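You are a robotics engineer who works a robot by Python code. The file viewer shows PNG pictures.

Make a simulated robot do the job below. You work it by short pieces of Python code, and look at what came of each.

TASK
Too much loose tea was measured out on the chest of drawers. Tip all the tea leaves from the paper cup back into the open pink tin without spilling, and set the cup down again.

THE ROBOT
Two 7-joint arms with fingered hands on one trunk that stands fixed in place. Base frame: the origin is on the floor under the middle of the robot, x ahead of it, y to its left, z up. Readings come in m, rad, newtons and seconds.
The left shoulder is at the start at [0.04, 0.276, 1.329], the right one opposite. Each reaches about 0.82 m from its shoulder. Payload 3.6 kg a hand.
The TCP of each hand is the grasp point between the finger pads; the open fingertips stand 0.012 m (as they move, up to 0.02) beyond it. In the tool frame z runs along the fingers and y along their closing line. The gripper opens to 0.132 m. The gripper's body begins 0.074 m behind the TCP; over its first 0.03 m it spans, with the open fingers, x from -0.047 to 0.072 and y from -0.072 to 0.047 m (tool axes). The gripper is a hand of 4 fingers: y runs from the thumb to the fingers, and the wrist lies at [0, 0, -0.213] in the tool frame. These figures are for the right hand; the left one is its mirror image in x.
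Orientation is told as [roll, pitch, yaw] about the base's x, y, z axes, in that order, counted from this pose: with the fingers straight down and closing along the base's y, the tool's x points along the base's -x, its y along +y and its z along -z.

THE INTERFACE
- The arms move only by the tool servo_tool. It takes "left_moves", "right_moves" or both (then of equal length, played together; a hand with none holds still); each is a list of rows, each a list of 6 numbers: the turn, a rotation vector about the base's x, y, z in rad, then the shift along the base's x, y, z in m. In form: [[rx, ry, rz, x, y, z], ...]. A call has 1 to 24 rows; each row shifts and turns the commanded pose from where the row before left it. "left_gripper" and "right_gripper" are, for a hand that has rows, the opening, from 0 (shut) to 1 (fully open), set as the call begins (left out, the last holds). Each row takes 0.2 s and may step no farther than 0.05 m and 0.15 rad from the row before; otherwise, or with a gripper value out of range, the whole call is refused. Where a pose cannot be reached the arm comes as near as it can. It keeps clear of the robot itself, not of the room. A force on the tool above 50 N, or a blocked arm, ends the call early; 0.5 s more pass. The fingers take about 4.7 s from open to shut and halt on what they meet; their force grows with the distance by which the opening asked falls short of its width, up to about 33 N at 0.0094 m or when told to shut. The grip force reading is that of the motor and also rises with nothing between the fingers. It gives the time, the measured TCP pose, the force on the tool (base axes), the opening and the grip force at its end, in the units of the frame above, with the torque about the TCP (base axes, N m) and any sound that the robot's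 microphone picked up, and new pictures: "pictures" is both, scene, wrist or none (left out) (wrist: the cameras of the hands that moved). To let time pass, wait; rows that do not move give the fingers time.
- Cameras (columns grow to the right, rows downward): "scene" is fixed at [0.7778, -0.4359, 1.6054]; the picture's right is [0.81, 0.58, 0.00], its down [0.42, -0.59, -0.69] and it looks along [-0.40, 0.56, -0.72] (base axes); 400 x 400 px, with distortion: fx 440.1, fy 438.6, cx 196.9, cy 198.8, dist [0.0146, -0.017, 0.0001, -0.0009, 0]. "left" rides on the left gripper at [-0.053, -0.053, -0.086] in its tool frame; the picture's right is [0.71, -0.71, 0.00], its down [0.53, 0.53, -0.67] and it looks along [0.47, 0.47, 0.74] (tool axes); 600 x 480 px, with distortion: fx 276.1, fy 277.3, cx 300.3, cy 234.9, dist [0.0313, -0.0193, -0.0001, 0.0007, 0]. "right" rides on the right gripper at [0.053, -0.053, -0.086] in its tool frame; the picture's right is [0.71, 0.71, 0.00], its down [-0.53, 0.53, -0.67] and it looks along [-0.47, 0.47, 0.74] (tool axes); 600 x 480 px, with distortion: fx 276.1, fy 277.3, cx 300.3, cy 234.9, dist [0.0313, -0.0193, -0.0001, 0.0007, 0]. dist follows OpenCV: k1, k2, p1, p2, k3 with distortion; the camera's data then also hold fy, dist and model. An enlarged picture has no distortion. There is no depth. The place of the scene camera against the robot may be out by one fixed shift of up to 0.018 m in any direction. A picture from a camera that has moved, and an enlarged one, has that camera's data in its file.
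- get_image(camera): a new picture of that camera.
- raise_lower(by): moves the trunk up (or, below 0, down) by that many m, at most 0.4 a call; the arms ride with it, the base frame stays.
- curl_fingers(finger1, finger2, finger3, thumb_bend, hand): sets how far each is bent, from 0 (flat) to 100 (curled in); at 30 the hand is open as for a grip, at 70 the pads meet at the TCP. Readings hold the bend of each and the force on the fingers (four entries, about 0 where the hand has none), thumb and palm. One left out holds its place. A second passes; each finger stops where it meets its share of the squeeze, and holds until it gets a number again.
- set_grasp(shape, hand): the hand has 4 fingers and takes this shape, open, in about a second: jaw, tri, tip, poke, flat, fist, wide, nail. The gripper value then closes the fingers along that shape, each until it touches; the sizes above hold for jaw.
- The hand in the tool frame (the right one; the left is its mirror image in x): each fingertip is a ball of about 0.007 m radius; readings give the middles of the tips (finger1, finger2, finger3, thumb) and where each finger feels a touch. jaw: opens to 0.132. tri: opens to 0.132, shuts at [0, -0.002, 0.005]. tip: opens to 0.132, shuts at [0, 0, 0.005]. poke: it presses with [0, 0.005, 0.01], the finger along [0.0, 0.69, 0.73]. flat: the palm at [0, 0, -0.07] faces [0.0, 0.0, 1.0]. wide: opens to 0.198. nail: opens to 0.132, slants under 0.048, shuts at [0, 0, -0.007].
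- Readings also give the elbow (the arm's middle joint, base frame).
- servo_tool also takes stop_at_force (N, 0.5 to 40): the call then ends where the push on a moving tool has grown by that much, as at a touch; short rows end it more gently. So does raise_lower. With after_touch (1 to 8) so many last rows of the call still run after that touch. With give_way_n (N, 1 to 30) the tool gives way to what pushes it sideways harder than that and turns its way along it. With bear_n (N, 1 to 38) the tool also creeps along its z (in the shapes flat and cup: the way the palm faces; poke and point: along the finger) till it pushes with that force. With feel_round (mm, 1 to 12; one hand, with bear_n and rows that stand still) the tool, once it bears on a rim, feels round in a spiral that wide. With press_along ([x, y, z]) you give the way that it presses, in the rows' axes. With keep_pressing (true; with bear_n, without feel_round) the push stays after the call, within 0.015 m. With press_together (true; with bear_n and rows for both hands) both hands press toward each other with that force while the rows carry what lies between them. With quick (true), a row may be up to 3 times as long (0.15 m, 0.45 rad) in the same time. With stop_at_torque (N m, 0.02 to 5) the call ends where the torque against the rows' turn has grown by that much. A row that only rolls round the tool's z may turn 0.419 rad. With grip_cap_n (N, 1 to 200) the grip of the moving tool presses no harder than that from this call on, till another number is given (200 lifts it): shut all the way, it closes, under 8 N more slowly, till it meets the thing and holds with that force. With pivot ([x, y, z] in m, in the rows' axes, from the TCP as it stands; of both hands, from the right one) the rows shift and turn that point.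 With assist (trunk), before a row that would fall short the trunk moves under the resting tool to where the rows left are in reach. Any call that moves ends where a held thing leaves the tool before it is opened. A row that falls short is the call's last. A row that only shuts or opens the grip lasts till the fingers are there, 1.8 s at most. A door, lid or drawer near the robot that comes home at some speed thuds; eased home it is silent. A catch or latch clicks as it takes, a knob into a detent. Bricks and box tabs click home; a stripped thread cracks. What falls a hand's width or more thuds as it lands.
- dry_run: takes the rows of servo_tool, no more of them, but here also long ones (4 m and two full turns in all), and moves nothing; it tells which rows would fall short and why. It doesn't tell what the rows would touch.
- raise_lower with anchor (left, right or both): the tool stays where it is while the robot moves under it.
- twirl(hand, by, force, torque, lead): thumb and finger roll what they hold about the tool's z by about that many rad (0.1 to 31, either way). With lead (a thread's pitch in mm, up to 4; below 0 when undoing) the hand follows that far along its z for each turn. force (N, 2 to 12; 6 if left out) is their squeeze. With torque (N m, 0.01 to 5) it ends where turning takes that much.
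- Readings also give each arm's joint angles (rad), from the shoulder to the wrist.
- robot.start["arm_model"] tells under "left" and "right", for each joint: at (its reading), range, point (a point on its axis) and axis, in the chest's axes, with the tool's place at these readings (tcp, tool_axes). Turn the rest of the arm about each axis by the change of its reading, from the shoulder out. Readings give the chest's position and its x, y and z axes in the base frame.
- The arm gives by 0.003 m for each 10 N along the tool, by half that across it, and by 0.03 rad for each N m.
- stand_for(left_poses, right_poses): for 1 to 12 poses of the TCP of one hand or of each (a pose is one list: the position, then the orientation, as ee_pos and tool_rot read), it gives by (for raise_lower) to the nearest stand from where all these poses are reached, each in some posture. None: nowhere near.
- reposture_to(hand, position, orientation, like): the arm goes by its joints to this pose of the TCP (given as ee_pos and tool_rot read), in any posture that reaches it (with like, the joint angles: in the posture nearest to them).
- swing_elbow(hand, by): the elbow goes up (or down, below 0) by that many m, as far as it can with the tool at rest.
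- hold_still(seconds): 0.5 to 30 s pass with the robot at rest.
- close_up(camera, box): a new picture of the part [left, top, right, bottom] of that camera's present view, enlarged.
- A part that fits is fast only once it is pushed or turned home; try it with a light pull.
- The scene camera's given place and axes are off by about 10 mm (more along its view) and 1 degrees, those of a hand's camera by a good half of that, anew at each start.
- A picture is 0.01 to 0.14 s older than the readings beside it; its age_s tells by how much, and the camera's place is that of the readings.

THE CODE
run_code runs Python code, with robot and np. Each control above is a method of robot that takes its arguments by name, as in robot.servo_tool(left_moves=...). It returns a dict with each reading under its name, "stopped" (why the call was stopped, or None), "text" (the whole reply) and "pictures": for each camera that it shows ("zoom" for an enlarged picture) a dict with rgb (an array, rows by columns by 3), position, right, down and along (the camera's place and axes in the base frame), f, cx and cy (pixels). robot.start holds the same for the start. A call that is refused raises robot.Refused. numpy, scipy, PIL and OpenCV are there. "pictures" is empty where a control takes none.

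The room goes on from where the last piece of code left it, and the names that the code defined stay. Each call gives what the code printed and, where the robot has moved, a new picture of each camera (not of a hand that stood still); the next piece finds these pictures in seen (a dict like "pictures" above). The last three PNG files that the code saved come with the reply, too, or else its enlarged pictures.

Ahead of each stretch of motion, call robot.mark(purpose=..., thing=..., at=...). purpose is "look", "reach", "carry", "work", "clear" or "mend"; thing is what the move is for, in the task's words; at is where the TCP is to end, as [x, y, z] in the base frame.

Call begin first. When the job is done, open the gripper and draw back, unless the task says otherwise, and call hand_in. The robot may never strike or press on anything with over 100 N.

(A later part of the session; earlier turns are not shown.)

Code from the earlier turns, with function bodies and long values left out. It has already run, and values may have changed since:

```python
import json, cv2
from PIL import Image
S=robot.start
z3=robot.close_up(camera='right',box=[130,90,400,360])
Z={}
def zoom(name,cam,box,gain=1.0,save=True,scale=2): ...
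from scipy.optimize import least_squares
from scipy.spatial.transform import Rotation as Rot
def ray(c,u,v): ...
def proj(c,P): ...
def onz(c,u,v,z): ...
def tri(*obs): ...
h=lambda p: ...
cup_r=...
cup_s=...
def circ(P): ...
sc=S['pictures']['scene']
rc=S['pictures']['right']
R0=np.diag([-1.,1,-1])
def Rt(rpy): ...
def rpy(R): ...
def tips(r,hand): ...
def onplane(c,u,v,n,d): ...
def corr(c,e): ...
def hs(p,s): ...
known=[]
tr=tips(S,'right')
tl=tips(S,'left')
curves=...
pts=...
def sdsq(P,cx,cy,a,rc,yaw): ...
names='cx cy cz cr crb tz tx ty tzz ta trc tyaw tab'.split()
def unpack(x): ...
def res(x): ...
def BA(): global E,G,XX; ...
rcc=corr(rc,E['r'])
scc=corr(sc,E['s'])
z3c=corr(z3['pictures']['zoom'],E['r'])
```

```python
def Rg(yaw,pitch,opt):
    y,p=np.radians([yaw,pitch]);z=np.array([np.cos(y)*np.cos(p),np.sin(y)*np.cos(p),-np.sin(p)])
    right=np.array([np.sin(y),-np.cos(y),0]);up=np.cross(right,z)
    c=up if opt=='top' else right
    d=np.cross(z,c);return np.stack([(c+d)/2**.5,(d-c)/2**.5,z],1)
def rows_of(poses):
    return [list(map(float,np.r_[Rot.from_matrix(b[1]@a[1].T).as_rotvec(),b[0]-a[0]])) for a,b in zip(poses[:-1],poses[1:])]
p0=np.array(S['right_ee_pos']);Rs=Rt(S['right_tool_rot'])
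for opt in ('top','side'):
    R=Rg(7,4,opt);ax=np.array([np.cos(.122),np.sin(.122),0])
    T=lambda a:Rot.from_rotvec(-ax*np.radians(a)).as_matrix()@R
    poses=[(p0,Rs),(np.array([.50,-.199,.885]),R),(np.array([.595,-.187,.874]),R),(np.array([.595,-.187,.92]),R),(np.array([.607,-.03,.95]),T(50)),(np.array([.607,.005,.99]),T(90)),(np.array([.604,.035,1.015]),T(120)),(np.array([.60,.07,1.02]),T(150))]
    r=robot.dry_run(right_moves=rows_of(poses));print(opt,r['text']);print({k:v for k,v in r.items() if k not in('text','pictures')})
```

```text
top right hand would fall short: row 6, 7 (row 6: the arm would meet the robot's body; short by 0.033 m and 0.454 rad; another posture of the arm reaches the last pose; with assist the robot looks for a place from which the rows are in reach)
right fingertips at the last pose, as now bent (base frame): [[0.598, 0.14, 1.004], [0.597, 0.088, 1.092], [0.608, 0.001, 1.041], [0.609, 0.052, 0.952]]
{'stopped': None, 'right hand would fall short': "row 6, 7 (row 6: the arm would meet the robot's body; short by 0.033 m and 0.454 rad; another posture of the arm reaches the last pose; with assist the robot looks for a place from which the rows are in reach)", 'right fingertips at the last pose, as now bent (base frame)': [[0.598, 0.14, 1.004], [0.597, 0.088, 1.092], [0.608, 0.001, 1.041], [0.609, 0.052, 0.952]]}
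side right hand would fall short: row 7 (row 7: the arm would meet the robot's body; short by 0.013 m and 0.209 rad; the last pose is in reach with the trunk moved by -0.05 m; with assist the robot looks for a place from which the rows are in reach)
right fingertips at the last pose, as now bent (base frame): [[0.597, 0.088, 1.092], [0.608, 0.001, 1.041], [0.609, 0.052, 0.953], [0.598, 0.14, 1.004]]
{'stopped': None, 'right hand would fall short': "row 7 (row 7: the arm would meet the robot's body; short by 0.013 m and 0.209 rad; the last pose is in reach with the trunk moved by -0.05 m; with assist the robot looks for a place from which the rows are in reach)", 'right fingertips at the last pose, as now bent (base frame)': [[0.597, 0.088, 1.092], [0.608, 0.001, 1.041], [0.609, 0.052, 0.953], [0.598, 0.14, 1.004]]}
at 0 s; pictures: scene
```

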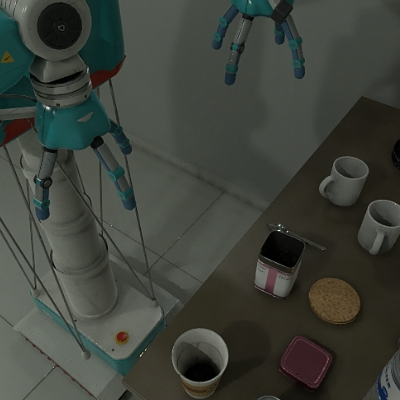

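```python
AM=S['arm_model']['right'];CP=np.array(S['chest position']);CA=np.array(S['chest axes']).T
def fk(q,dz=0):
    R=np.eye(3);t=np.zeros(3);P=[];A=[]
    for i in range(7):
        p=R@np.array(AM['point'][i])+t;a=R@np.array(AM['axis'][i]);a/=np.linalg.norm(a);P.append(p);A.append(a)
        Q=Rot.from_rotvec(a*(q[i]-AM['at'][i])).as_matrix();R=Q@R;t=Q@(t-p)+p
    o=CP+[0,0,dz]
    return CA@(R@np.array(AM['tcp'])+t)+o,CA@R@np.array(AM['tool_axes']).T,np.array(P)@CA.T+o,np.array(A)@CA.T
def ik(q,p,R,dz=0):
    q=np.array(q,float);lo,hi=np.array(AM['range']).T
    for _ in range(30):
        pp,RR,P,A=fk(q,dz);e=np.r_[p-pp,0.3*Rot.from_matrix(R@RR.T).as_rotvec()]
        if np.linalg.norm(e)<1e-5:break
        J=np.r_[np.cross(A,pp-P).T,0.3*A.T];q=np.clip(q+J.T@np.linalg.solve(J@J.T+1e-5*np.eye(6),e),lo,hi)
    return q,np.linalg.norm(e)
def interp(a,b,s): return (a[0]+(b[0]-a[0])*s,Rot.from_rotvec(Rot.from_matrix(b[1]@a[1].T).as_rotvec()*s).as_matrix()@a[1])
print(fk(S['right_joint angles'])[0],CA)
def plan(yg,yp,opt,pitch=4):
    R=Rg(yg,pitch,opt);Rp=Rg(yp,pitch,opt);y=np.radians(yp);ax=np.array([np.cos(y),np.sin(y),0]);lf=np.array([-ax[1],ax[0],0])
    g=np.array([.595,-.187,.874]);lip=np.array([.599,.076,.95])-lf*.012;off=lf*.045+[0,0,.059]
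    def T(a,up=0):
        Q=Rot.from_rotvec(-ax*np.radians(a)).as_matrix();return (lip+[0,0,up]-Q@off,Q@Rp)
    return [(p0,Rs),(g-R[:,2]*.095,R),(g,R),(g+[0,0,.05],R),T(60,.04),T(90,.01),T(120),T(135),T(150)]
for opt in('side','top'):
  for yg,yp in((7,7),(10,20),(15,35),(20,52)):
    poses=plan(yg,yp,opt)
    print(opt,yg,yp,robot.dry_run(right_moves=rows_of(poses))['text'].split('\n')[0])
    q=S['right_joint angles']
    for a,b in zip(poses[:-1],poses[1:]):
        for s in np.linspace(0,1,15)[1:]: q,e=ik(q,*interp(a,b,s))
        print('   ',q.round(2),round(e,4),fk(q)[2][3].round(3),fk(q)[2][5].round(3))
```

```text
[ 0.41026917 -0.18279386  1.22137804] [[ 1.0e+00  5.0e-04  3.1e-03]
 [-5.0e-04  1.0e+00  0.0e+00]
 [-3.1e-03  0.0e+00  1.0e+00]]
side 7 7 right hand would fall short: row 8 (row 8: the arm would meet the robot's body; short by 0.02 m and 0.279 rad; the last pose is in reach with the trunk moved by -0.1 m; with assist the robot looks for a place from which the rows are in reach)
    [ 0.79  0.58 -1.87  1.43 -0.86 -1.36  0.03] 0.0 [ 0.247 -0.404  1.118] [ 0.29  -0.224  0.896]
    [ 0.86  0.42 -1.83  1.01 -0.83 -1.1   0.19] 0.0 [ 0.268 -0.35   1.116] [ 0.384 -0.213  0.889]
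    [ 0.94  0.55 -1.8   1.28 -0.75 -1.15  0.05] 0.0 [ 0.282 -0.383  1.149] [ 0.384 -0.213  0.939]
    [ 1.23  0.12 -1.91  1.12 -0.28 -1.33 -1.14] 0.0 [ 0.321 -0.233  1.19 ] [ 0.397 -0.022  1.007]
    [ 1.31  0.04 -2.04  1.05 -0.16 -1.37 -1.58] 0.0 [ 0.32  -0.203  1.203] [ 0.395 -0.006  1.005]
    [ 1.38 -0.08 -2.15  0.98 -0.03 -1.38 -2.04] 0.0 [ 0.313 -0.167  1.215] [0.392 0.023 1.011]
    [ 1.41 -0.14 -2.2   0.91  0.03 -1.36 -2.28] 0.0 [ 0.305 -0.148  1.218] [0.39  0.039 1.013]
    [ 1.41 -0.22 -2.26  0.82  0.08 -1.33 -2.52] 0.0 [ 0.293 -0.129  1.213] [0.388 0.055 1.011]
side 10 20 every row is in reach
    [ 0.76  0.63 -1.82  1.43 -0.96 -1.27  0.04] 0.0 [ 0.237 -0.419  1.117] [ 0.293 -0.24   0.896]
    [ 0.84  0.44 -1.78  1.01 -0.93 -1.04  0.2 ] 0.0 [ 0.263 -0.36   1.113] [ 0.386 -0.224  0.889]
    [ 0.91  0.58 -1.75  1.28 -0.84 -1.08  0.05] 0.0 [ 0.275 -0.394  1.145] [ 0.386 -0.224  0.939]
    [ 1.23  0.22 -1.91  1.12 -0.49 -1.09 -1.04] 0.0 [ 0.326 -0.262  1.196] [ 0.424 -0.065  1.007]
    [ 1.3   0.14 -2.05  1.09 -0.39 -1.17 -1.47] 0.0 [ 0.329 -0.234  1.209] [ 0.419 -0.049  1.005]
    [ 1.39  0.04 -2.17  1.07 -0.27 -1.24 -1.93] 0.0 [ 0.327 -0.2    1.225] [ 0.409 -0.023  1.011]
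    [ 1.43 -0.02 -2.23  1.05 -0.2  -1.26 -2.16] 0.0 [ 0.323 -0.18   1.231] [ 0.403 -0.007  1.013]
    [ 1.45 -0.09 -2.29  1.   -0.14 -1.26 -2.38] 0.0 [ 0.316 -0.16   1.232] [0.398 0.008 1.011]
side 15 35 every row is in reach
    [ 0.68  0.69 -1.7   1.42 -1.12 -1.12  0.07] 0.0 [ 0.218 -0.439  1.114] [ 0.298 -0.266  0.896]
    [ 0.79  0.48 -1.67  1.   -1.12 -0.94  0.25] 0.0 [ 0.253 -0.373  1.108] [ 0.39  -0.242  0.889]
    [ 0.84  0.62 -1.64  1.28 -1.   -0.95  0.08] 0.0 [ 0.261 -0.409  1.137] [ 0.39  -0.242  0.939]
    [ 1.18  0.27 -1.83  0.98 -0.91 -0.77 -0.79] 0.0 [ 0.324 -0.28   1.188] [ 0.467 -0.105  1.007]
    [ 1.24  0.23 -1.95  0.99 -0.81 -0.88 -1.28] 0.0 [ 0.328 -0.264  1.198] [ 0.457 -0.092  1.005]
    [ 1.32  0.17 -2.06  1.05 -0.69 -0.99 -1.8 ] 0.0 [ 0.332 -0.243  1.215] [ 0.441 -0.068  1.011]
    [ 1.36  0.13 -2.12  1.07 -0.63 -1.04 -2.05] 0.0 [ 0.333 -0.229  1.223] [ 0.431 -0.055  1.013]
    [ 1.39  0.08 -2.18  1.06 -0.58 -1.09 -2.29] 0.0 [ 0.331 -0.212  1.226] [ 0.422 -0.042  1.011]
side 20 52 every row is in reach
    [ 0.6   0.74 -1.57  1.4  -1.31 -0.96  0.14] 0.0 [ 0.198 -0.455  1.109] [ 0.306 -0.292  0.896]
    [ 0.73  0.51 -1.56  0.98 -1.34 -0.82  0.34] 0.0 [ 0.242 -0.383  1.101] [ 0.395 -0.26   0.889]
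    [ 0.76  0.65 -1.5   1.26 -1.19 -0.8   0.13] 0.0 [ 0.245 -0.42   1.127] [ 0.395 -0.26   0.939]
    [ 1.17  0.14 -1.87  0.51 -1.73 -0.66  0.08] 0.0 [ 0.314 -0.243  1.174] [ 0.526 -0.136  1.007]
    [ 1.15  0.18 -1.78  0.64 -1.68 -0.65 -0.61] 0.0 [ 0.315 -0.255  1.173] [ 0.512 -0.126  1.005]
    [ 1.13  0.24 -1.68  0.84 -1.6  -0.62 -1.36] 0.0 [ 0.316 -0.274  1.173] [ 0.49  -0.108  1.011]
    [ 1.11  0.25 -1.65  0.92 -1.56 -0.62 -1.72] 0.0 [ 0.315 -0.279  1.171] [ 0.477 -0.098  1.013]
    [ 1.1   0.25 -1.63  0.97 -1.54 -0.63 -2.04] 0.0 [ 0.313 -0.279  1.167] [ 0.464 -0.088  1.011]
top 7 7 right hand would fall short: row 6, 7, 8 (row 6: the arm would meet the robot's body; short by 0.028 m and 0.454 rad; another posture of the arm reaches the last pose; with assist the robot looks for a place from which the rows are in reach)
    [ 1.17  0.28 -2.57  1.41 -0.3  -1.66 -1.09] 0.0 [ 0.316 -0.299  1.174] [ 0.29  -0.224  0.896]
    [ 1.14  0.21 -2.54  1.   -0.27 -1.31 -1.03] 0.0 [ 0.309 -0.28   1.16 ] [ 0.384 -0.213  0.889]
    [ 1.3   0.29 -2.52  1.27 -0.25 -1.39 -1.07] 0.0 [ 0.334 -0.291  1.213] [ 0.384 -0.213  0.939]
    [ 1.57 -0.14 -2.55  1.1   0.32 -1.32 -2.24] 0.0 [ 0.315 -0.143  1.257] [ 0.397 -0.022  1.007]
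    [ 1.56 -0.19 -2.57  1.04  0.36 -1.33 -2.78] 0.0 [ 0.307 -0.131  1.251] [ 0.395 -0.005  1.005]
    [ 1.62 -0.34 -2.57  0.96  0.56 -1.29 -3.  ] 0.1209 [ 0.282 -0.091  1.254] [0.372 0.055 1.021]
    [ 1.6  -0.4  -2.57  0.84  0.67 -1.26 -3.  ] 0.2258 [ 0.269 -0.078  1.246] [0.367 0.083 1.026]
    [ 1.44 -0.4  -2.57  0.62  0.61 -1.27 -3.  ] 0.331 [ 0.263 -0.089  1.209] [0.388 0.082 1.012]
top 10 20 right hand would fall short: row 6, 7, 8 (row 6: the arm would meet the robot's body; short by 0.016 m and 0.244 rad; another posture of the arm reaches the last pose; with assist the robot looks for a place from which the rows are in reach)
    [ 1.16  0.32 -2.57  1.41 -0.38 -1.63 -1.08] 0.0 [ 0.315 -0.312  1.175] [ 0.293 -0.24   0.896]
    [ 1.14  0.23 -2.53  1.   -0.35 -1.29 -1.01] 0.0 [ 0.309 -0.288  1.161] [ 0.386 -0.224  0.889]
    [ 1.29  0.32 -2.52  1.27 -0.33 -1.37 -1.06] 0.0 [ 0.333 -0.3    1.213] [ 0.386 -0.224  0.939]
    [ 1.54 -0.04 -2.57  1.1   0.   -1.2  -2.13] 0.0 [ 0.328 -0.173  1.258] [ 0.424 -0.065  1.007]
    [ 1.54 -0.08 -2.57  1.07  0.03 -1.23 -2.67] 0.0 [ 0.323 -0.162  1.254] [ 0.419 -0.049  1.005]
    [ 1.6  -0.2  -2.57  1.06  0.18 -1.25 -3.  ] 0.0741 [ 0.307 -0.125  1.263] [3.980e-01 1.000e-03 1.018e+00]
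    [ 1.67 -0.32 -2.57  1.05  0.34 -1.24 -3.  ] 0.1725 [ 0.286 -0.091  1.269] [0.368 0.046 1.028]
    [ 1.67 -0.4  -2.57  0.97  0.49 -1.21 -3.  ] 0.2719 [ 0.269 -0.073  1.263] [0.352 0.078 1.03 ]
top 15 35 right hand would fall short: row 7, 8 (row 7: joint 3, 7 at its end (1 is at the shoulder); short by 0.023 m and 0.314 rad; another posture of the arm reaches the last pose; with assist the robot looks for a place from which the rows are in reach)
    [ 1.15  0.38 -2.57  1.4  -0.52 -1.58 -1.07] 0.0 [ 0.313 -0.332  1.177] [ 0.298 -0.266  0.896]
    [ 1.12  0.27 -2.52  0.99 -0.49 -1.26 -0.97] 0.0 [ 0.309 -0.3    1.161] [ 0.39  -0.242  0.889]
    [ 1.28  0.36 -2.51  1.26 -0.46 -1.33 -1.03] 0.0 [ 0.332 -0.313  1.213] [ 0.39  -0.242  0.939]
    [ 1.48  0.04 -2.57  0.97 -0.42 -1.03 -1.94] 0.0 [ 0.334 -0.203  1.245] [ 0.467 -0.105  1.007]
    [ 1.48  0.01 -2.57  0.98 -0.37 -1.08 -2.5 ] 0.0 [ 0.332 -0.194  1.245] [ 0.457 -0.092  1.005]
    [ 1.54 -0.04 -2.57  1.04 -0.3  -1.15 -3.  ] 0.0172 [ 0.328 -0.173  1.256] [ 0.439 -0.063  1.013]
    [ 1.6  -0.14 -2.57  1.06 -0.16 -1.2  -3.  ] 0.1148 [ 0.316 -0.141  1.267] [ 0.416 -0.019  1.024]
    [ 1.66 -0.26 -2.57  1.08 -0.02 -1.23 -3.  ] 0.2121 [ 0.298 -0.106  1.273] [0.383 0.024 1.029]
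top 20 52 right hand would fall short: row 7, 8 (row 7: joint 3, 7 at its end (1 is at the shoulder); short by 0.003 m and 0.035 rad; another posture of the arm reaches the last pose; with assist the robot looks for a place from which the rows are in reach)
    [ 1.14  0.43 -2.57  1.38 -0.66 -1.53 -1.04] 0.0 [ 0.311 -0.349  1.179] [ 0.306 -0.292  0.896]
    [ 1.11  0.3  -2.51  0.97 -0.62 -1.23 -0.92] 0.0 [ 0.307 -0.311  1.16 ] [ 0.395 -0.26   0.889]
    [ 1.27  0.4  -2.51  1.24 -0.59 -1.29 -0.99] 0.0 [ 0.33  -0.325  1.213] [ 0.395 -0.26   0.939]
    [ 1.3   0.03 -2.57  0.5  -1.05 -0.84 -1.44] 0.0 [ 0.319 -0.215  1.194] [ 0.525 -0.136  1.007]
    [ 1.35  0.03 -2.57  0.63 -0.94 -0.91 -2.08] 0.0 [ 0.324 -0.212  1.207] [ 0.512 -0.126  1.005]
    [ 1.44  0.04 -2.57  0.82 -0.82 -1.01 -2.73] 0.0 [ 0.331 -0.204  1.233] [ 0.49  -0.108  1.011]
    [ 1.48  0.02 -2.57  0.9  -0.77 -1.07 -3.  ] 0.0141 [ 0.332 -0.196  1.243] [ 0.477 -0.095  1.014]
    [ 1.52 -0.05 -2.57  0.95 -0.66 -1.15 -3.  ] 0.1187 [ 0.327 -0.173  1.252] [ 0.458 -0.061  1.019]
at 0 s; pictures: scene
```

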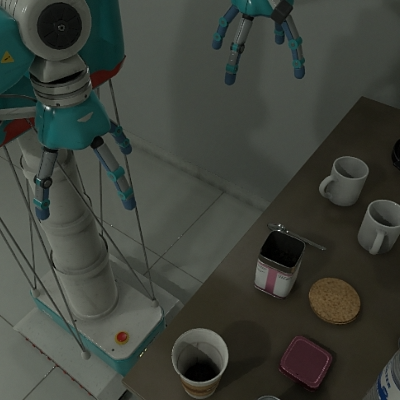

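```python
def show(r):
    print({k.replace('right_',''):v for k,v in r.items() if (k.startswith('right') or k in('stopped','t','chest position') or 'sound' in k)})
def smooth(n): 
    s=np.linspace(0,1,n+1);return (1-np.cos(np.pi*s))/2
CMD=[p0,Rs]
def play(poses,**kw):
    global CMD,last
    rows=rows_of([tuple(CMD)]+list(poses))
    last=robot.servo_tool(right_moves=rows,**kw)
    CMD=list(poses[-1]) if not last['stopped'] else [np.array(last['right_ee_pos']),Rt(last['right_tool_rot'])]
    show(last);return last
RG=Rg(20,4,'side');fw=np.array([np.cos(np.radians(20)),np.sin(np.radians(20)),0]);lf=np.array([-fw[1],fw[0],0])
pre=np.array([.595,-.187,.874])-fw*.105+[0,0,.035]
path=[interp((p0,Rs),(pre,RG),s) for s in smooth(20)[1:]]
print(robot.dry_run(right_moves=rows_of([(p0,Rs)]+path))['text'])
robot.mark(purpose='reach',thing='paper cup',at=[.595,-.187,.874])
r=robot.set_grasp(shape='wide',hand='right');show(r)
r=play(path,right_gripper=0.77,grip_cap_n=5)
print(r['text'],pre,rpy(RG))
```

```text
every row is in reach
right fingertips at the last pose, as now bent (base frame): [[0.513, -0.271, 0.86], [0.478, -0.175, 0.86], [0.485, -0.173, 0.962], [0.52, -0.269, 0.962]]
{'stopped': None, 't': 0.9, 'ee_pos': [0.4126, -0.1824, 1.2181], 'tool_rot': [-0.001, 0.002, 0.001], 'force': [0.3, 0.1, -0.3], 'torque': [0.01, 0.04, 0.0], 'gripper_width': 0.193, 'gripper_force': 0.0, 'shape': 'wide', 'bend': [0.0, 0.0, 0.0, 2.0], 'finger forces': [0.0, 0.0, 0.0, 0.1, 0.1, 0.0], 'fingertips': [[0.1041, -0.0006, -0.0168], [-0.0005, 0.1045, -0.0172], [-0.1037, 0.0001, -0.0174], [0.0, -0.1044, -0.017]], 'joint angles': [1.417, 0.918, -0.916, 1.894, 1.728, -1.859, -0.278], 'elbow': [0.3079, -0.4388, 1.3489], 'chest position': [0.0015, -0.0, 1.3051]}
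{'stopped': None, 't': 5.8, 'ee_pos': [0.4951, -0.2228, 0.9115], 'tool_rot': [-1.47, -0.787, 1.846], 'force': [-0.3, -0.4, 0.9], 'torque': [0.02, -0.02, -0.03], 'gripper_width': 0.1508, 'gripper_force': 0.0, 'shape': 'wide', 'bend': [20.0, 20.0, 20.0, 13.0], 'finger forces': [0.0, 0.1, 0.1, 0.1, 0.0, 0.0], 'fingertips': [[0.083, -0.0003, -0.0016], [0.0, 0.0834, -0.0008], [-0.0826, -0.0004, -0.001], [0.0005, -0.083, -0.0009]], 'joint angles': [0.641, 0.836, -1.6, 1.578, -1.227, -0.995, 0.054], 'elbow': [0.1992, -0.4767, 1.1321], "right joints allow a turn about the tool's z of": [2.967, -3.316], 'chest position': [0.0017, 0.001, 1.3056]}
t: 5.8
left_ee_pos: [0.4743, 0.1261, 1.2688]
left_tool_rot: [0.0, 0.002, 0.0]
left_force: [-0.5, 0.0, -0.4]
left_torque: [-0.02, 0.03, 0.01]
left_gripper_width: 0.1317
left_gripper_force: 0.0
left_shape: jaw
left_bend: [30.0, 30.0, 30.0, 30.0]
left_finger forces: [0.0, 0.0, 0.0, 0.0, 0.0, 0.0]
left_fingertips: [[-0.0729, 0.0002, 0.0048], [-0.0007, 0.0735, 0.0051], [0.0738, -0.0002, 0.0048], [0.0002, -0.0727, 0.0048]]
left_joint angles: [1.756, 0.77, -1.213, 1.482, -1.288, 1.752, -0.45]
left_elbow: [0.3256, 0.3664, 1.4257]
right_ee_pos: [0.4951, -0.2228, 0.9115]
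right_tool_rot: [-1.47, -0.787, 1.846]
right_force: [-0.3, -0.4, 0.9]
right_torque: [0.02, -0.02, -0.03]
right_gripper_width: 0.1508
right_gripper_force: 0.0
right_shape: wide
right_bend: [20.0, 20.0, 20.0, 13.0]
right_finger forces: [0.0, 0.1, 0.1, 0.1, 0.0, 0.0]
right_fingertips: [[0.083, -0.0003, -0.0016], [0.0, 0.0834, -0.0008], [-0.0826, -0.0004, -0.001], [0.0005, -0.083, -0.0009]]
right_joint angles: [0.641, 0.836, -1.6, 1.578, -1.227, -0.995, 0.054]
right_elbow: [0.1992, -0.4767, 1.1321]
right joints allow a turn about the tool's z of: [2.967, -3.316]
trunk travel left (down, up): [-0.582, 0.094]
chest position: [0.0017, 0.001, 1.3056]
chest axes: [[1.0, -0.0002, -0.003], [0.0002, 1.0, 0.0], [0.003, 0.0, 1.0]] [ 0.49633227 -0.22291212  0.909     ] [-1.47222537 -0.78296517  1.85021852]
at 6 s; pictures: scene, right
```

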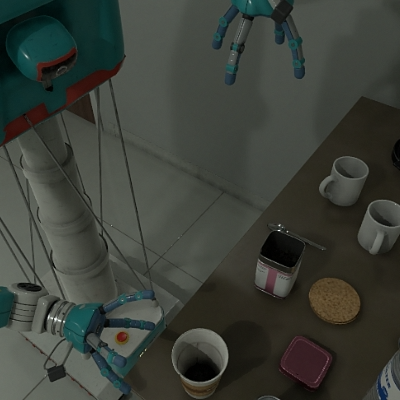

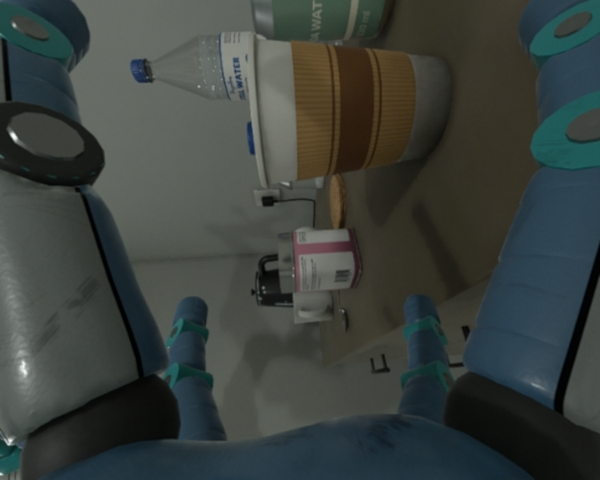

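```python
r1=last
zoom('r2_cup','right',[225,10,475,210],1.4)
zoom('r2_tin','right',[260,215,385,315],1.4)
zoom('s2_hand','scene',[70,280,170,380],1.5)
```

```text
at 6 s; pictures: r2_cup.png, r2_tin.png, s2_hand.png
```

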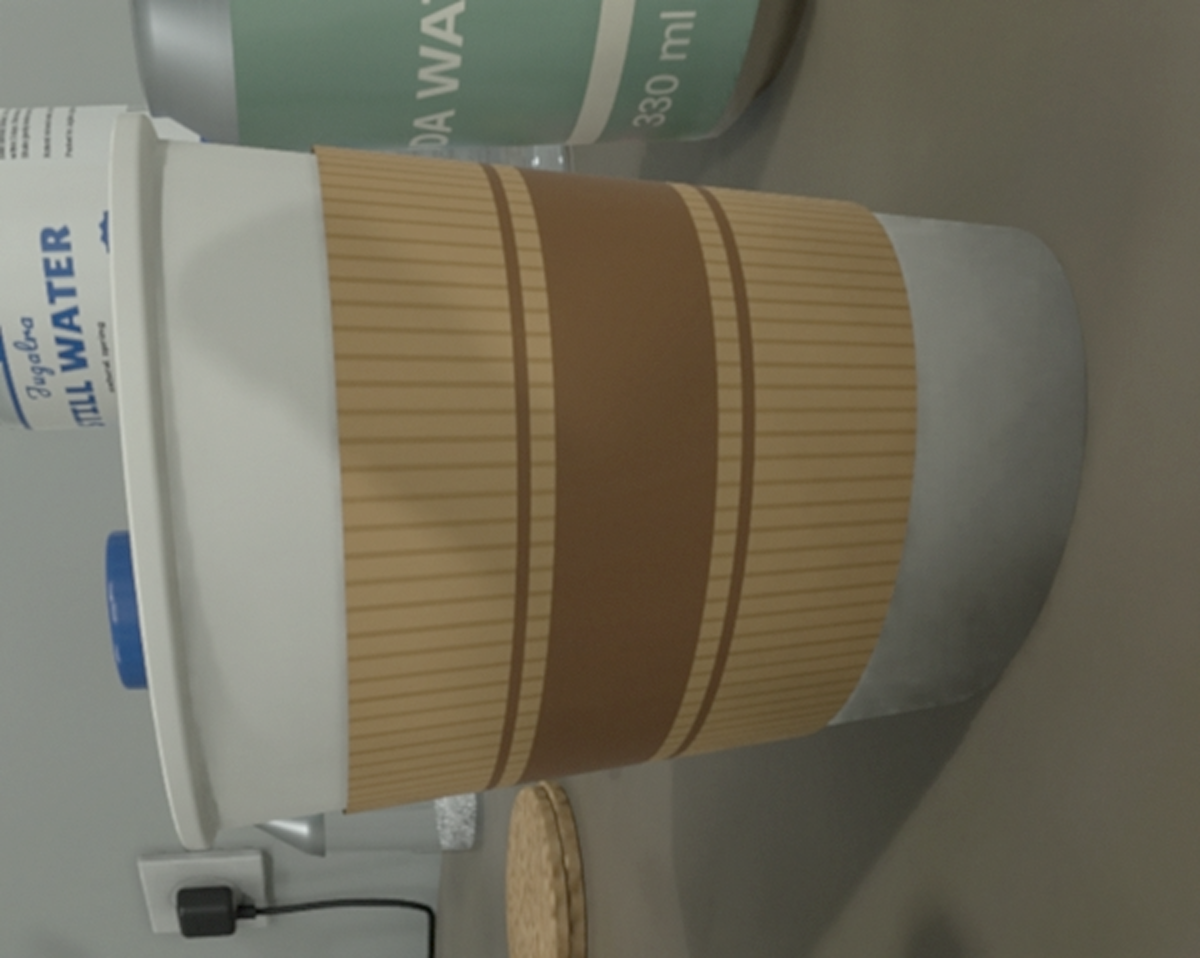

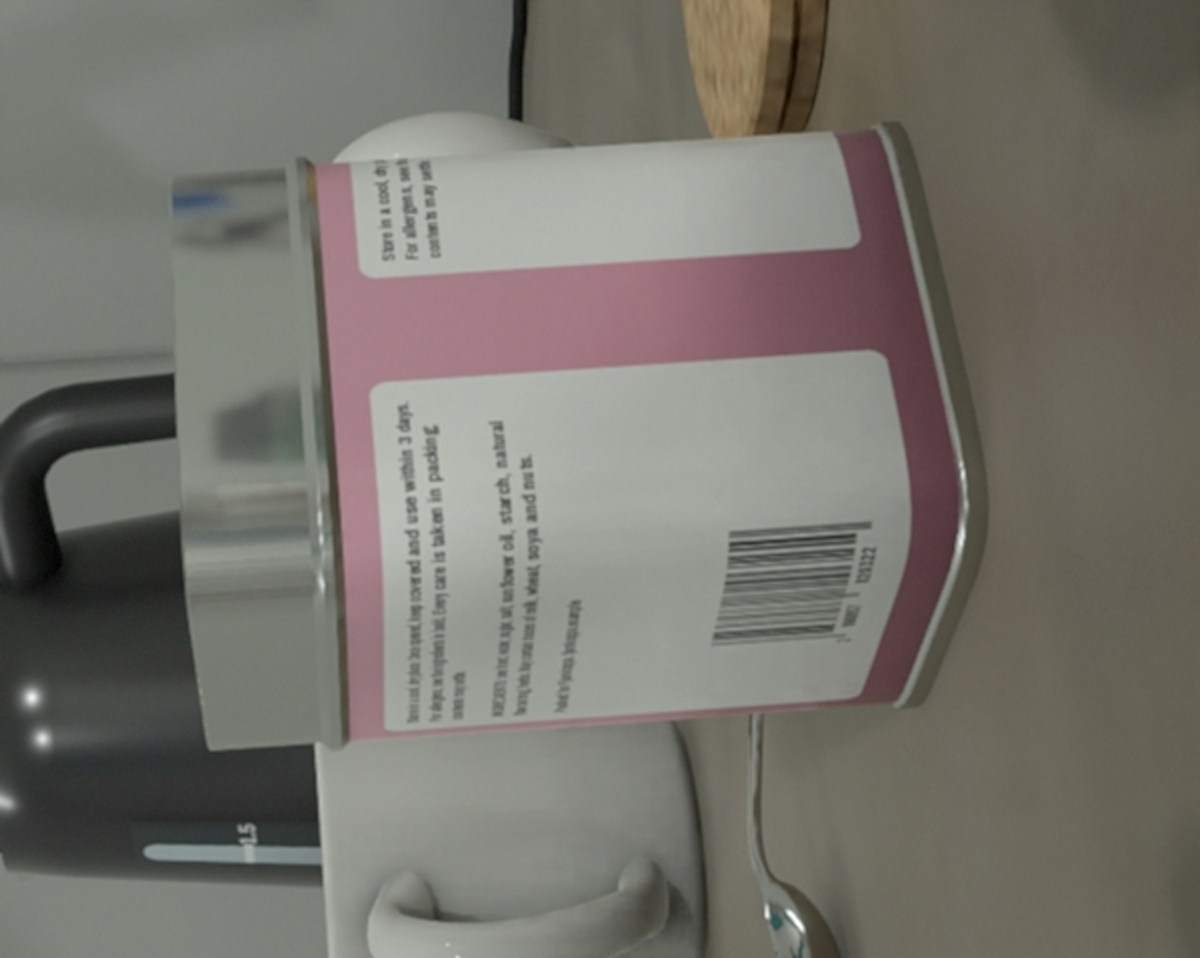

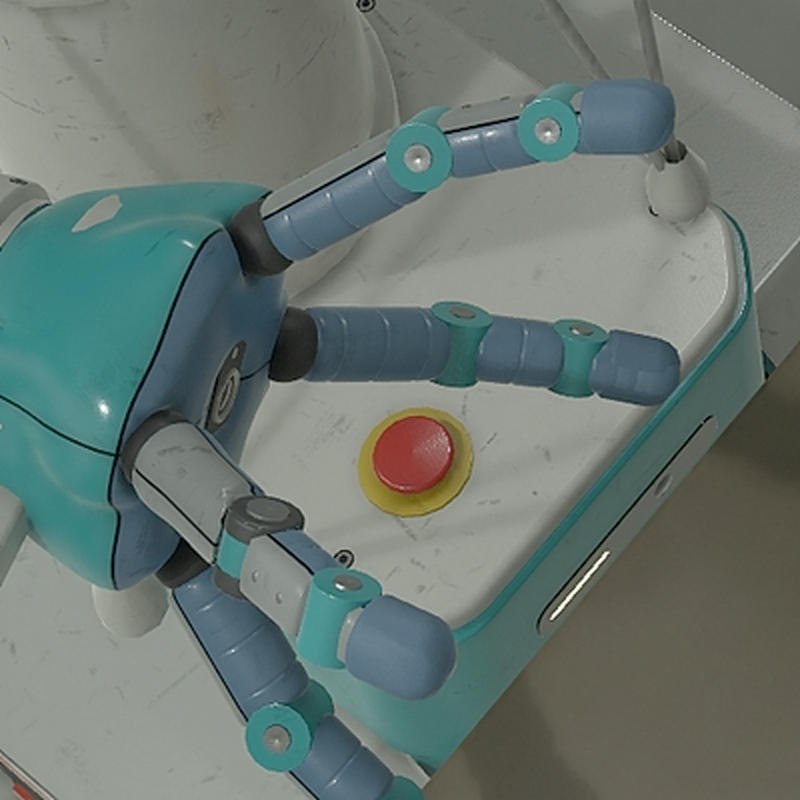

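```python
t1=tips(r1,'right')
for i,p in zip([1,2,3],h([(647,370),(641,116),(418,655)])): known.append((Z['s2_hand'],'s',p,t1[i],0.0012))
curves+= [('cuprim_n',Z['r2_cup'],'r',h([(122,113),(109,190),(112,300),(120,440),(133,560),(150,700),(168,800),(184,846)])),
 ('cupbot_n',Z['r2_cup'],'r',h([(1025,230),(1060,265),(1080,330),(1086,400),(1079,490),(1055,575),(1020,650),(975,697)])),
 ('tinrim_n',Z['r2_tin'],'r',h([(173,178),(173,280),(176,400),(182,520),(195,650),(208,750)])),
 ('tinbot_n',Z['r2_tin'],'r',h([(897,123),(922,200),(952,330),(980,460),(985,520),(973,580),(945,650),(912,707)]))]
pts[2].append((Z['r2_tin'],'r',h([(374,387)])[0]));pts[3].append((Z['r2_tin'],'r',h([(857,245)])[0]));pts[4].append((Z['r2_tin'],'r',h([(883,354)])[0]))
pts[0].append((Z['r2_tin'],'r',h([(770,885)])[0]))
pts.append([(Z['r2_tin'],'r',h([(870,521)])[0]),(Z['r_tin'],'r',h([(535,149)])[0])])
pts.append([(Z['r2_tin'],'r',h([(711,646)])[0]),(Z['r_tin'],'r',h([(673,277)])[0])])
th=np.linspace(0,2*np.pi,241)
def curve3(kind,g):
    k=kind[:6]
    if k[:3]=='cup':
        r,z=(g['cr'],g['cz']) if k=='cuprim' else (g['crb'],g['tz'])
        return np.c_[g['cx']+r*np.cos(th),g['cy']+r*np.sin(th),z+0*th],np.c_[np.cos(th),np.sin(th)]
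    a,z=(g['ta'],g['tzz']) if k=='tinrim' else (g['tab'],g['tz']+.0005)
    rc=g['trc']+a-g['ta'];t=th+.01
    x=np.sign(np.cos(t))*(a-rc)+rc*np.cos(t);y=np.sign(np.sin(t))*(a-rc)+rc*np.sin(t);c,s=np.cos(g['tyaw']),np.sin(g['tyaw'])
    return np.c_[g['tx']+c*x-s*y,g['ty']+s*x+c*y,z+0*t],np.c_[np.cos(t+g['tyaw']),np.sin(t+g['tyaw'])]
def cdist(cc,P,ps,mask=None):
    U=proj(cc,P);dep=(P-cc['position'])@cc['along'];A=U[:-1];D=U[1:]-A;out=[]
    for p in ps:
        t=np.clip(((p-A)*D).sum(1)/((D*D).sum(1)+1e-12),0,1);V=p-A-D*t[:,None];d=np.linalg.norm(V,axis=1)
        if mask is not None: d=np.where(mask[:-1],d,1e9)
        i=d.argmin();out.append(d[i]*np.sign(D[i,0]*V[i,1]-D[i,1]*V[i,0])*dep[i]/cc['f'])
    return np.array(out)
def res(x):
    E,g,PP=unpack(x);r=[]
    r+=list(E['s']/[.01,.01,.014,.012,.012,.012])
    for k in 'rl': r+=list(E[k]/[.004,.004,.005,.007,.007,.007])
    for c,n,p,P,s in known:
        o,d=ray(corr(c,E[n]),*p);r+=list(np.cross(P-o,d)/s)
    for ob,P in zip(pts,PP):
        for c,n,p in ob:
            o,d=ray(corr(c,E[n]),*p);r+=list(np.cross(P-o,d)/0.001)
    for kind,c,n,ps in curves:
        cc=corr(c,E[n]);P,N=curve3(kind,g);m=None
        if kind.endswith('_n'):
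            V=(cc['position']-P)[:,:2];m=(N*V).sum(1)/np.linalg.norm(V,axis=1)>-0.1
        r+=list(cdist(cc,P,np.array(ps),m)/0.001)
        if kind in('cuprim_n','tinrim_n'):
            U=proj(cc,P);k=((P-cc['position'])@cc['along']).mean()/cc['f']/0.0007
            r+=[(U[:,1].min()-ps[0][1])*k,(U[:,1].max()-ps[-1][1])*k]
    r.append((g['tab']-g['ta']-0.0015)/0.001)
    return np.array(r)
BA()
z=zoom('r2_tips','right',[160,220,460,460],1.5,save=False)
im=cv2.resize(z['rgb'],None,fx=2,fy=2,interpolation=cv2.INTER_CUBIC)
for cc,col in((z,(255,0,0)),(corr(z,E['r']),(0,255,0))):
    for P in t1[1:3]:
        u=proj(cc,P)[0]*2+.5;cv2.circle(im,tuple(int(v) for v in u),int(2*cc['f']*.007/((P-cc['position'])@cc['along'])),col,1)
Image.fromarray(im).save('tips.png')
```

```text
cost 14.922948552815782 237 max 1.8890298035489101
s [ 0.0003 -0.0138  0.0047 -0.0104 -0.0131 -0.0039]
r [ 0.0008  0.005   0.0094 -0.0004 -0.0102  0.0076]
l [ 0.0011  0.0011  0.0018 -0.0025  0.0018  0.0005]
{'cx': (0.5952, 0.0006), 'cy': (-0.1867, 0.0009), 'cz': (0.9304, 0.0012), 'cr': (0.0452, 0.0002), 'crb': (0.0296, 0.0005), 'tz': (0.8178, 0.0012), 'tx': (0.5988, 0.0004), 'ty': (0.075, 0.0012), 'tzz': (0.9307, 0.0008), 'ta': (0.0363, 0.0003), 'trc': (0.0129, 0.0011), 'tyaw': (0.1169, 0.0121), 'tab': (0.0372, 0.0005)}
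[[0.5563 0.1982 0.8287]
 [0.5107 0.1936 0.8249]
 [0.5936 0.037  0.9027]
 [0.6124 0.0391 0.8295]
 [0.5941 0.0375 0.8289]
 [0.569  0.0388 0.8343]
 [0.5619 0.0682 0.8544]]
at 6 s; pictures: tips.png
```

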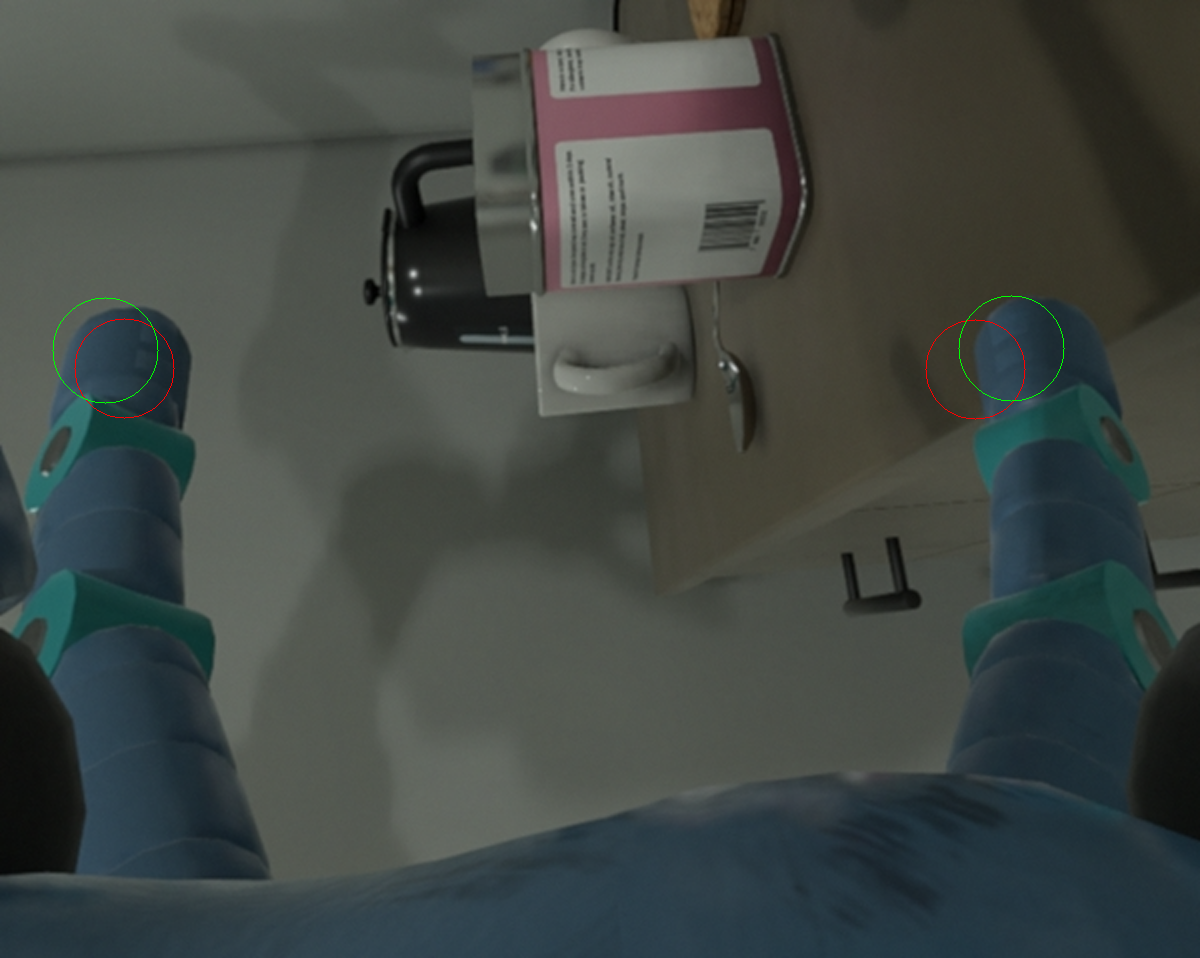

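```python
def nom(r,v): return np.array(r['right_ee_pos'])+Rt(r['right_tool_rot'])@np.array(v)
known.append((Z['r2_tips'],'r',h([(1038,355)])[0],nom(r1,[0,.083,-.001]),0.0006))
known.append((Z['r2_tips'],'r',h([(131,364)])[0],nom(r1,[-.083,0,-.001]),0.0006))
known.append((rc,'r',(404,289),nom(S,[0,.0728,.005]),0.001))
known.append((rc,'r',(206,291),nom(S,[-.0728,0,.005]),0.001))
BA()
print(Rt(r1['right_tool_rot']).T@(Z['r2_tips']['position']-r1['right_ee_pos']),Rs.T@(rc['position']-p0))
im=cv2.resize(rc['rgb'],None,fx=2,fy=2,interpolation=cv2.INTER_CUBIC);cc=corr(rc,E['r'])
for v in ([.0728,0,.005],[0,.0728,.005],[-.0728,0,.005],[0,-.0728,.005]):
    P=nom(S,v);u=proj(cc,P)[0]*2+.5;cv2.circle(im,tuple(int(v) for v in u),int(2*cc['f']*.007/((P-cc['position'])@cc['along'])),(0,255,0),1)
for k in('cuprim','cupbot','tinrim','tinbot'):
    cv2.polylines(im,[(proj(cc,curve3(k,G)[0])*2+.5).round().astype(np.int32)],True,(255,0,0),1)
Image.fromarray(im).save('tips.png')
```

```text
cost 23.619699156480035 249 max 2.247047160209459
s [ 0.0004 -0.013   0.0053 -0.0094 -0.0137 -0.0023]
r [-0.0018  0.0044  0.0095 -0.0017 -0.007   0.0082]
l [ 0.0015  0.0007  0.0016 -0.0019  0.0025  0.0009]
{'cx': (0.5948, 0.0005), 'cy': (-0.1875, 0.0007), 'cz': (0.9323, 0.0009), 'cr': (0.0449, 0.0002), 'crb': (0.0293, 0.0005), 'tz': (0.8198, 0.0009), 'tx': (0.5985, 0.0004), 'ty': (0.0734, 0.0011), 'tzz': (0.9321, 0.0006), 'ta': (0.0363, 0.0003), 'trc': (0.013, 0.0011), 'tyaw': (0.1165, 0.0126), 'tab': (0.0372, 0.0005)}
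[[0.5561 0.1968 0.8301]
 [0.5106 0.192  0.8266]
 [0.5933 0.0355 0.9042]
 [0.612  0.0377 0.8312]
 [0.5938 0.036  0.8306]
 [0.5688 0.0373 0.8361]
 [0.5617 0.0666 0.8561]]
[ 0.05492742 -0.0527476  -0.08660491] [ 0.05402537 -0.05453154 -0.08533763]
at 6 s; pictures: tips.png
```

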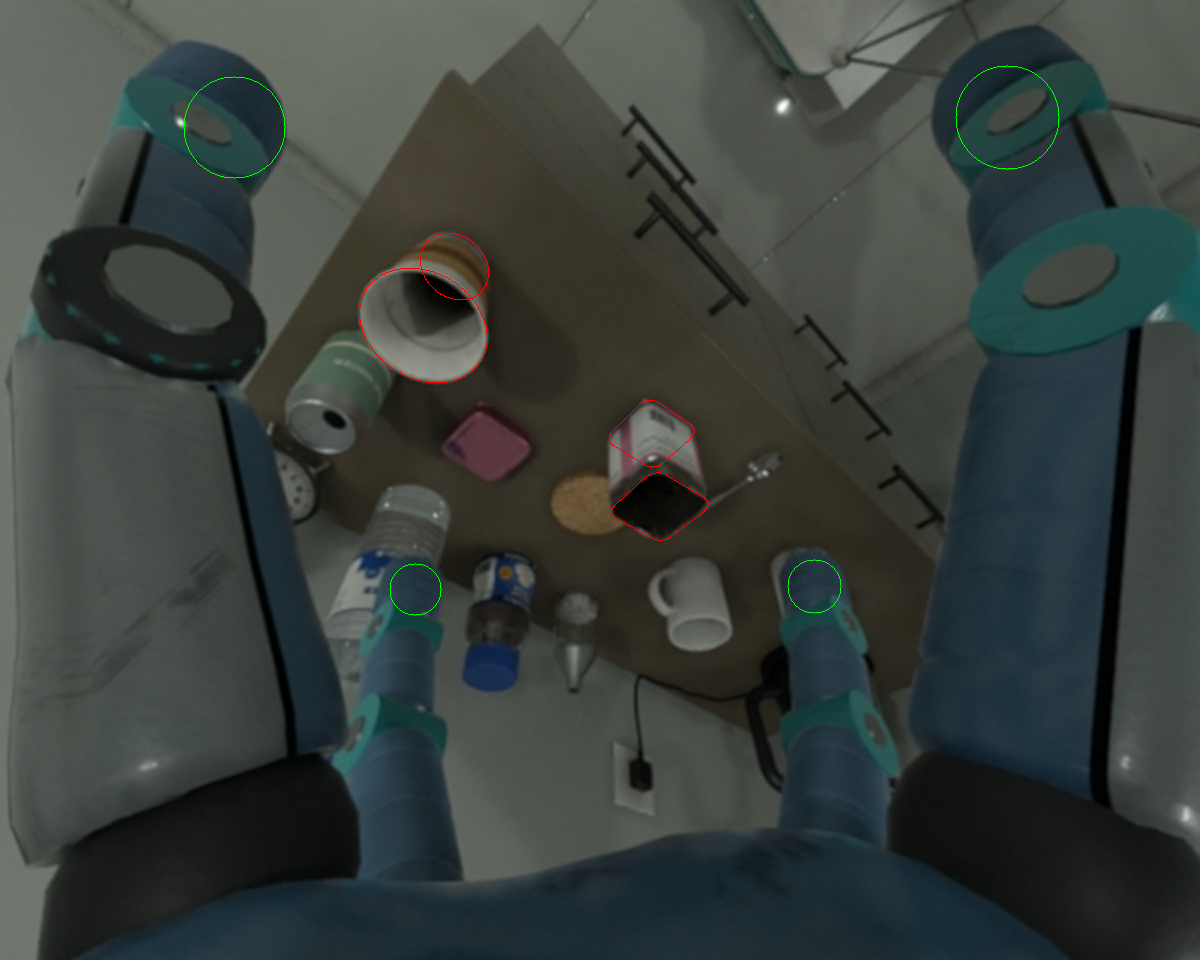

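```python
r=robot.curl_fingers(finger1=37.5,finger2=37.5,hand='right');show(r)
C=np.array([G['cx'],G['cy'],G['tz']])
ft=np.array(r['right_fingertips'])
if 0.055<ft[0,0]<0.064 and 0.055<ft[1,1]<0.064 and ft[2,0]<-0.08 and ft[3,1]<-0.08:
    a=CMD[0].copy();b=C-fw*.032+[0,0,.060]
    play([(a+(b-a)*s,RG) for s in smooth(8)[1:]]);r2=last
    print(CMD[0],tips(last,'right').round(4))
    zoom('s3_hand','scene',[110,280,230,400],1.5)
    zoom('r3','right',[0,0,600,480],1.4)
```

```text
{'stopped': None, 't': 7.0, 'ee_pos': [0.4953, -0.2226, 0.9116], 'tool_rot': [-1.47, -0.787, 1.846], 'force': [0.6, 0.4, 0.1], 'mean force': [0.03, -0.26, 0.27], 'torque': [0.02, -0.04, -0.04], 'gripper_width': 0.0954, 'gripper_force': 0.1, 'shape': 'fingers', 'bend': [30.0, 30.0, 20.0, 15.0], 'finger forces': [0.1, 0.0, 0.0, 0.0, 0.1, 0.0], 'fingertips': [[0.0724, -0.0002, 0.0037], [0.0001, 0.0719, 0.0042], [-0.0826, -0.0004, -0.001], [0.0005, -0.083, -0.0009]], 'joint angles': [0.641, 0.836, -1.6, 1.578, -1.225, -0.995, 0.054], 'elbow': [0.1988, -0.4767, 1.1345], 'chest position': [0.0018, 0.0011, 1.3056]}
at 7 s; pictures: scene, right
```

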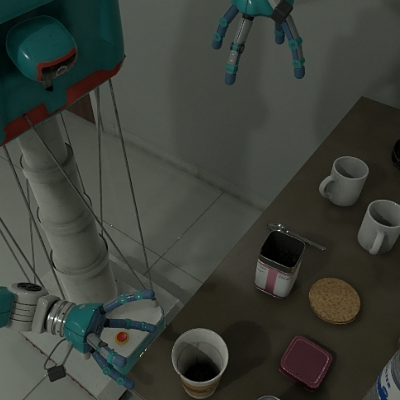

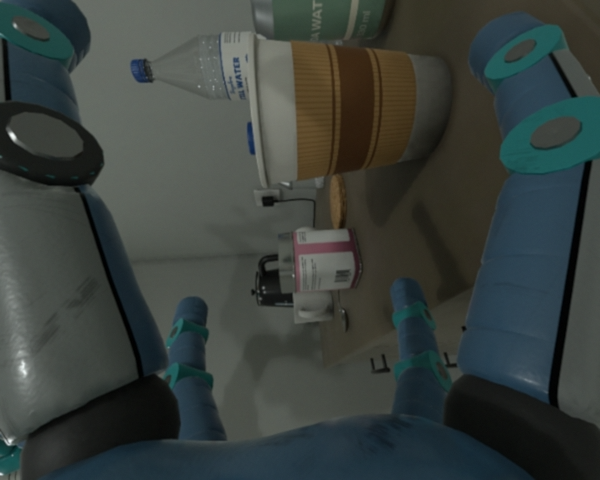

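```python
a=CMD[0].copy();b=C-fw*.035+[0,0,.068]
play([(a+(b-a)*s,RG) for s in smooth(7)[1:]]);r2=last
print(CMD[0],tips(last,'right').round(4))
zoom('s3_hand','scene',[110,280,230,400],1.5)
zoom('r3','right',[0,0,600,480],1.4)
```

```text
{'stopped': None, 't': 8.9, 'ee_pos': [0.5593, -0.2007, 0.8924], 'tool_rot': [-1.47, -0.787, 1.848], 'force': [0.1, -0.3, 0.3], 'torque': [0.02, -0.01, -0.02], 'gripper_width': 0.0902, 'gripper_force': 0.0, 'shape': 'fingers', 'bend': [35.0, 35.0, 20.0, 16.0], 'finger forces': [0.1, 0.1, 0.0, 0.0, 0.1, 0.0], 'fingertips': [[0.0647, -0.0002, 0.0063], [-0.0002, 0.0651, 0.0052], [-0.0826, -0.0004, -0.001], [0.0005, -0.083, -0.0009]], 'joint angles': [0.723, 0.66, -1.595, 1.265, -1.236, -0.899, 0.192], 'elbow': [0.234, -0.4284, 1.1157], "right joints allow a turn about the tool's z of": [2.793, -3.491], 'chest position': [0.0018, 0.0011, 1.3053]}
[ 0.56195334 -0.19951076  0.88782769] [[ 0.5778 -0.2426  0.8463]
 [ 0.5453 -0.1565  0.8464]
 [ 0.5425 -0.1452  0.9513]
 [ 0.5826 -0.2553  0.9504]]
at 9 s; pictures: scene, right, s3_hand.png, r3.png
```

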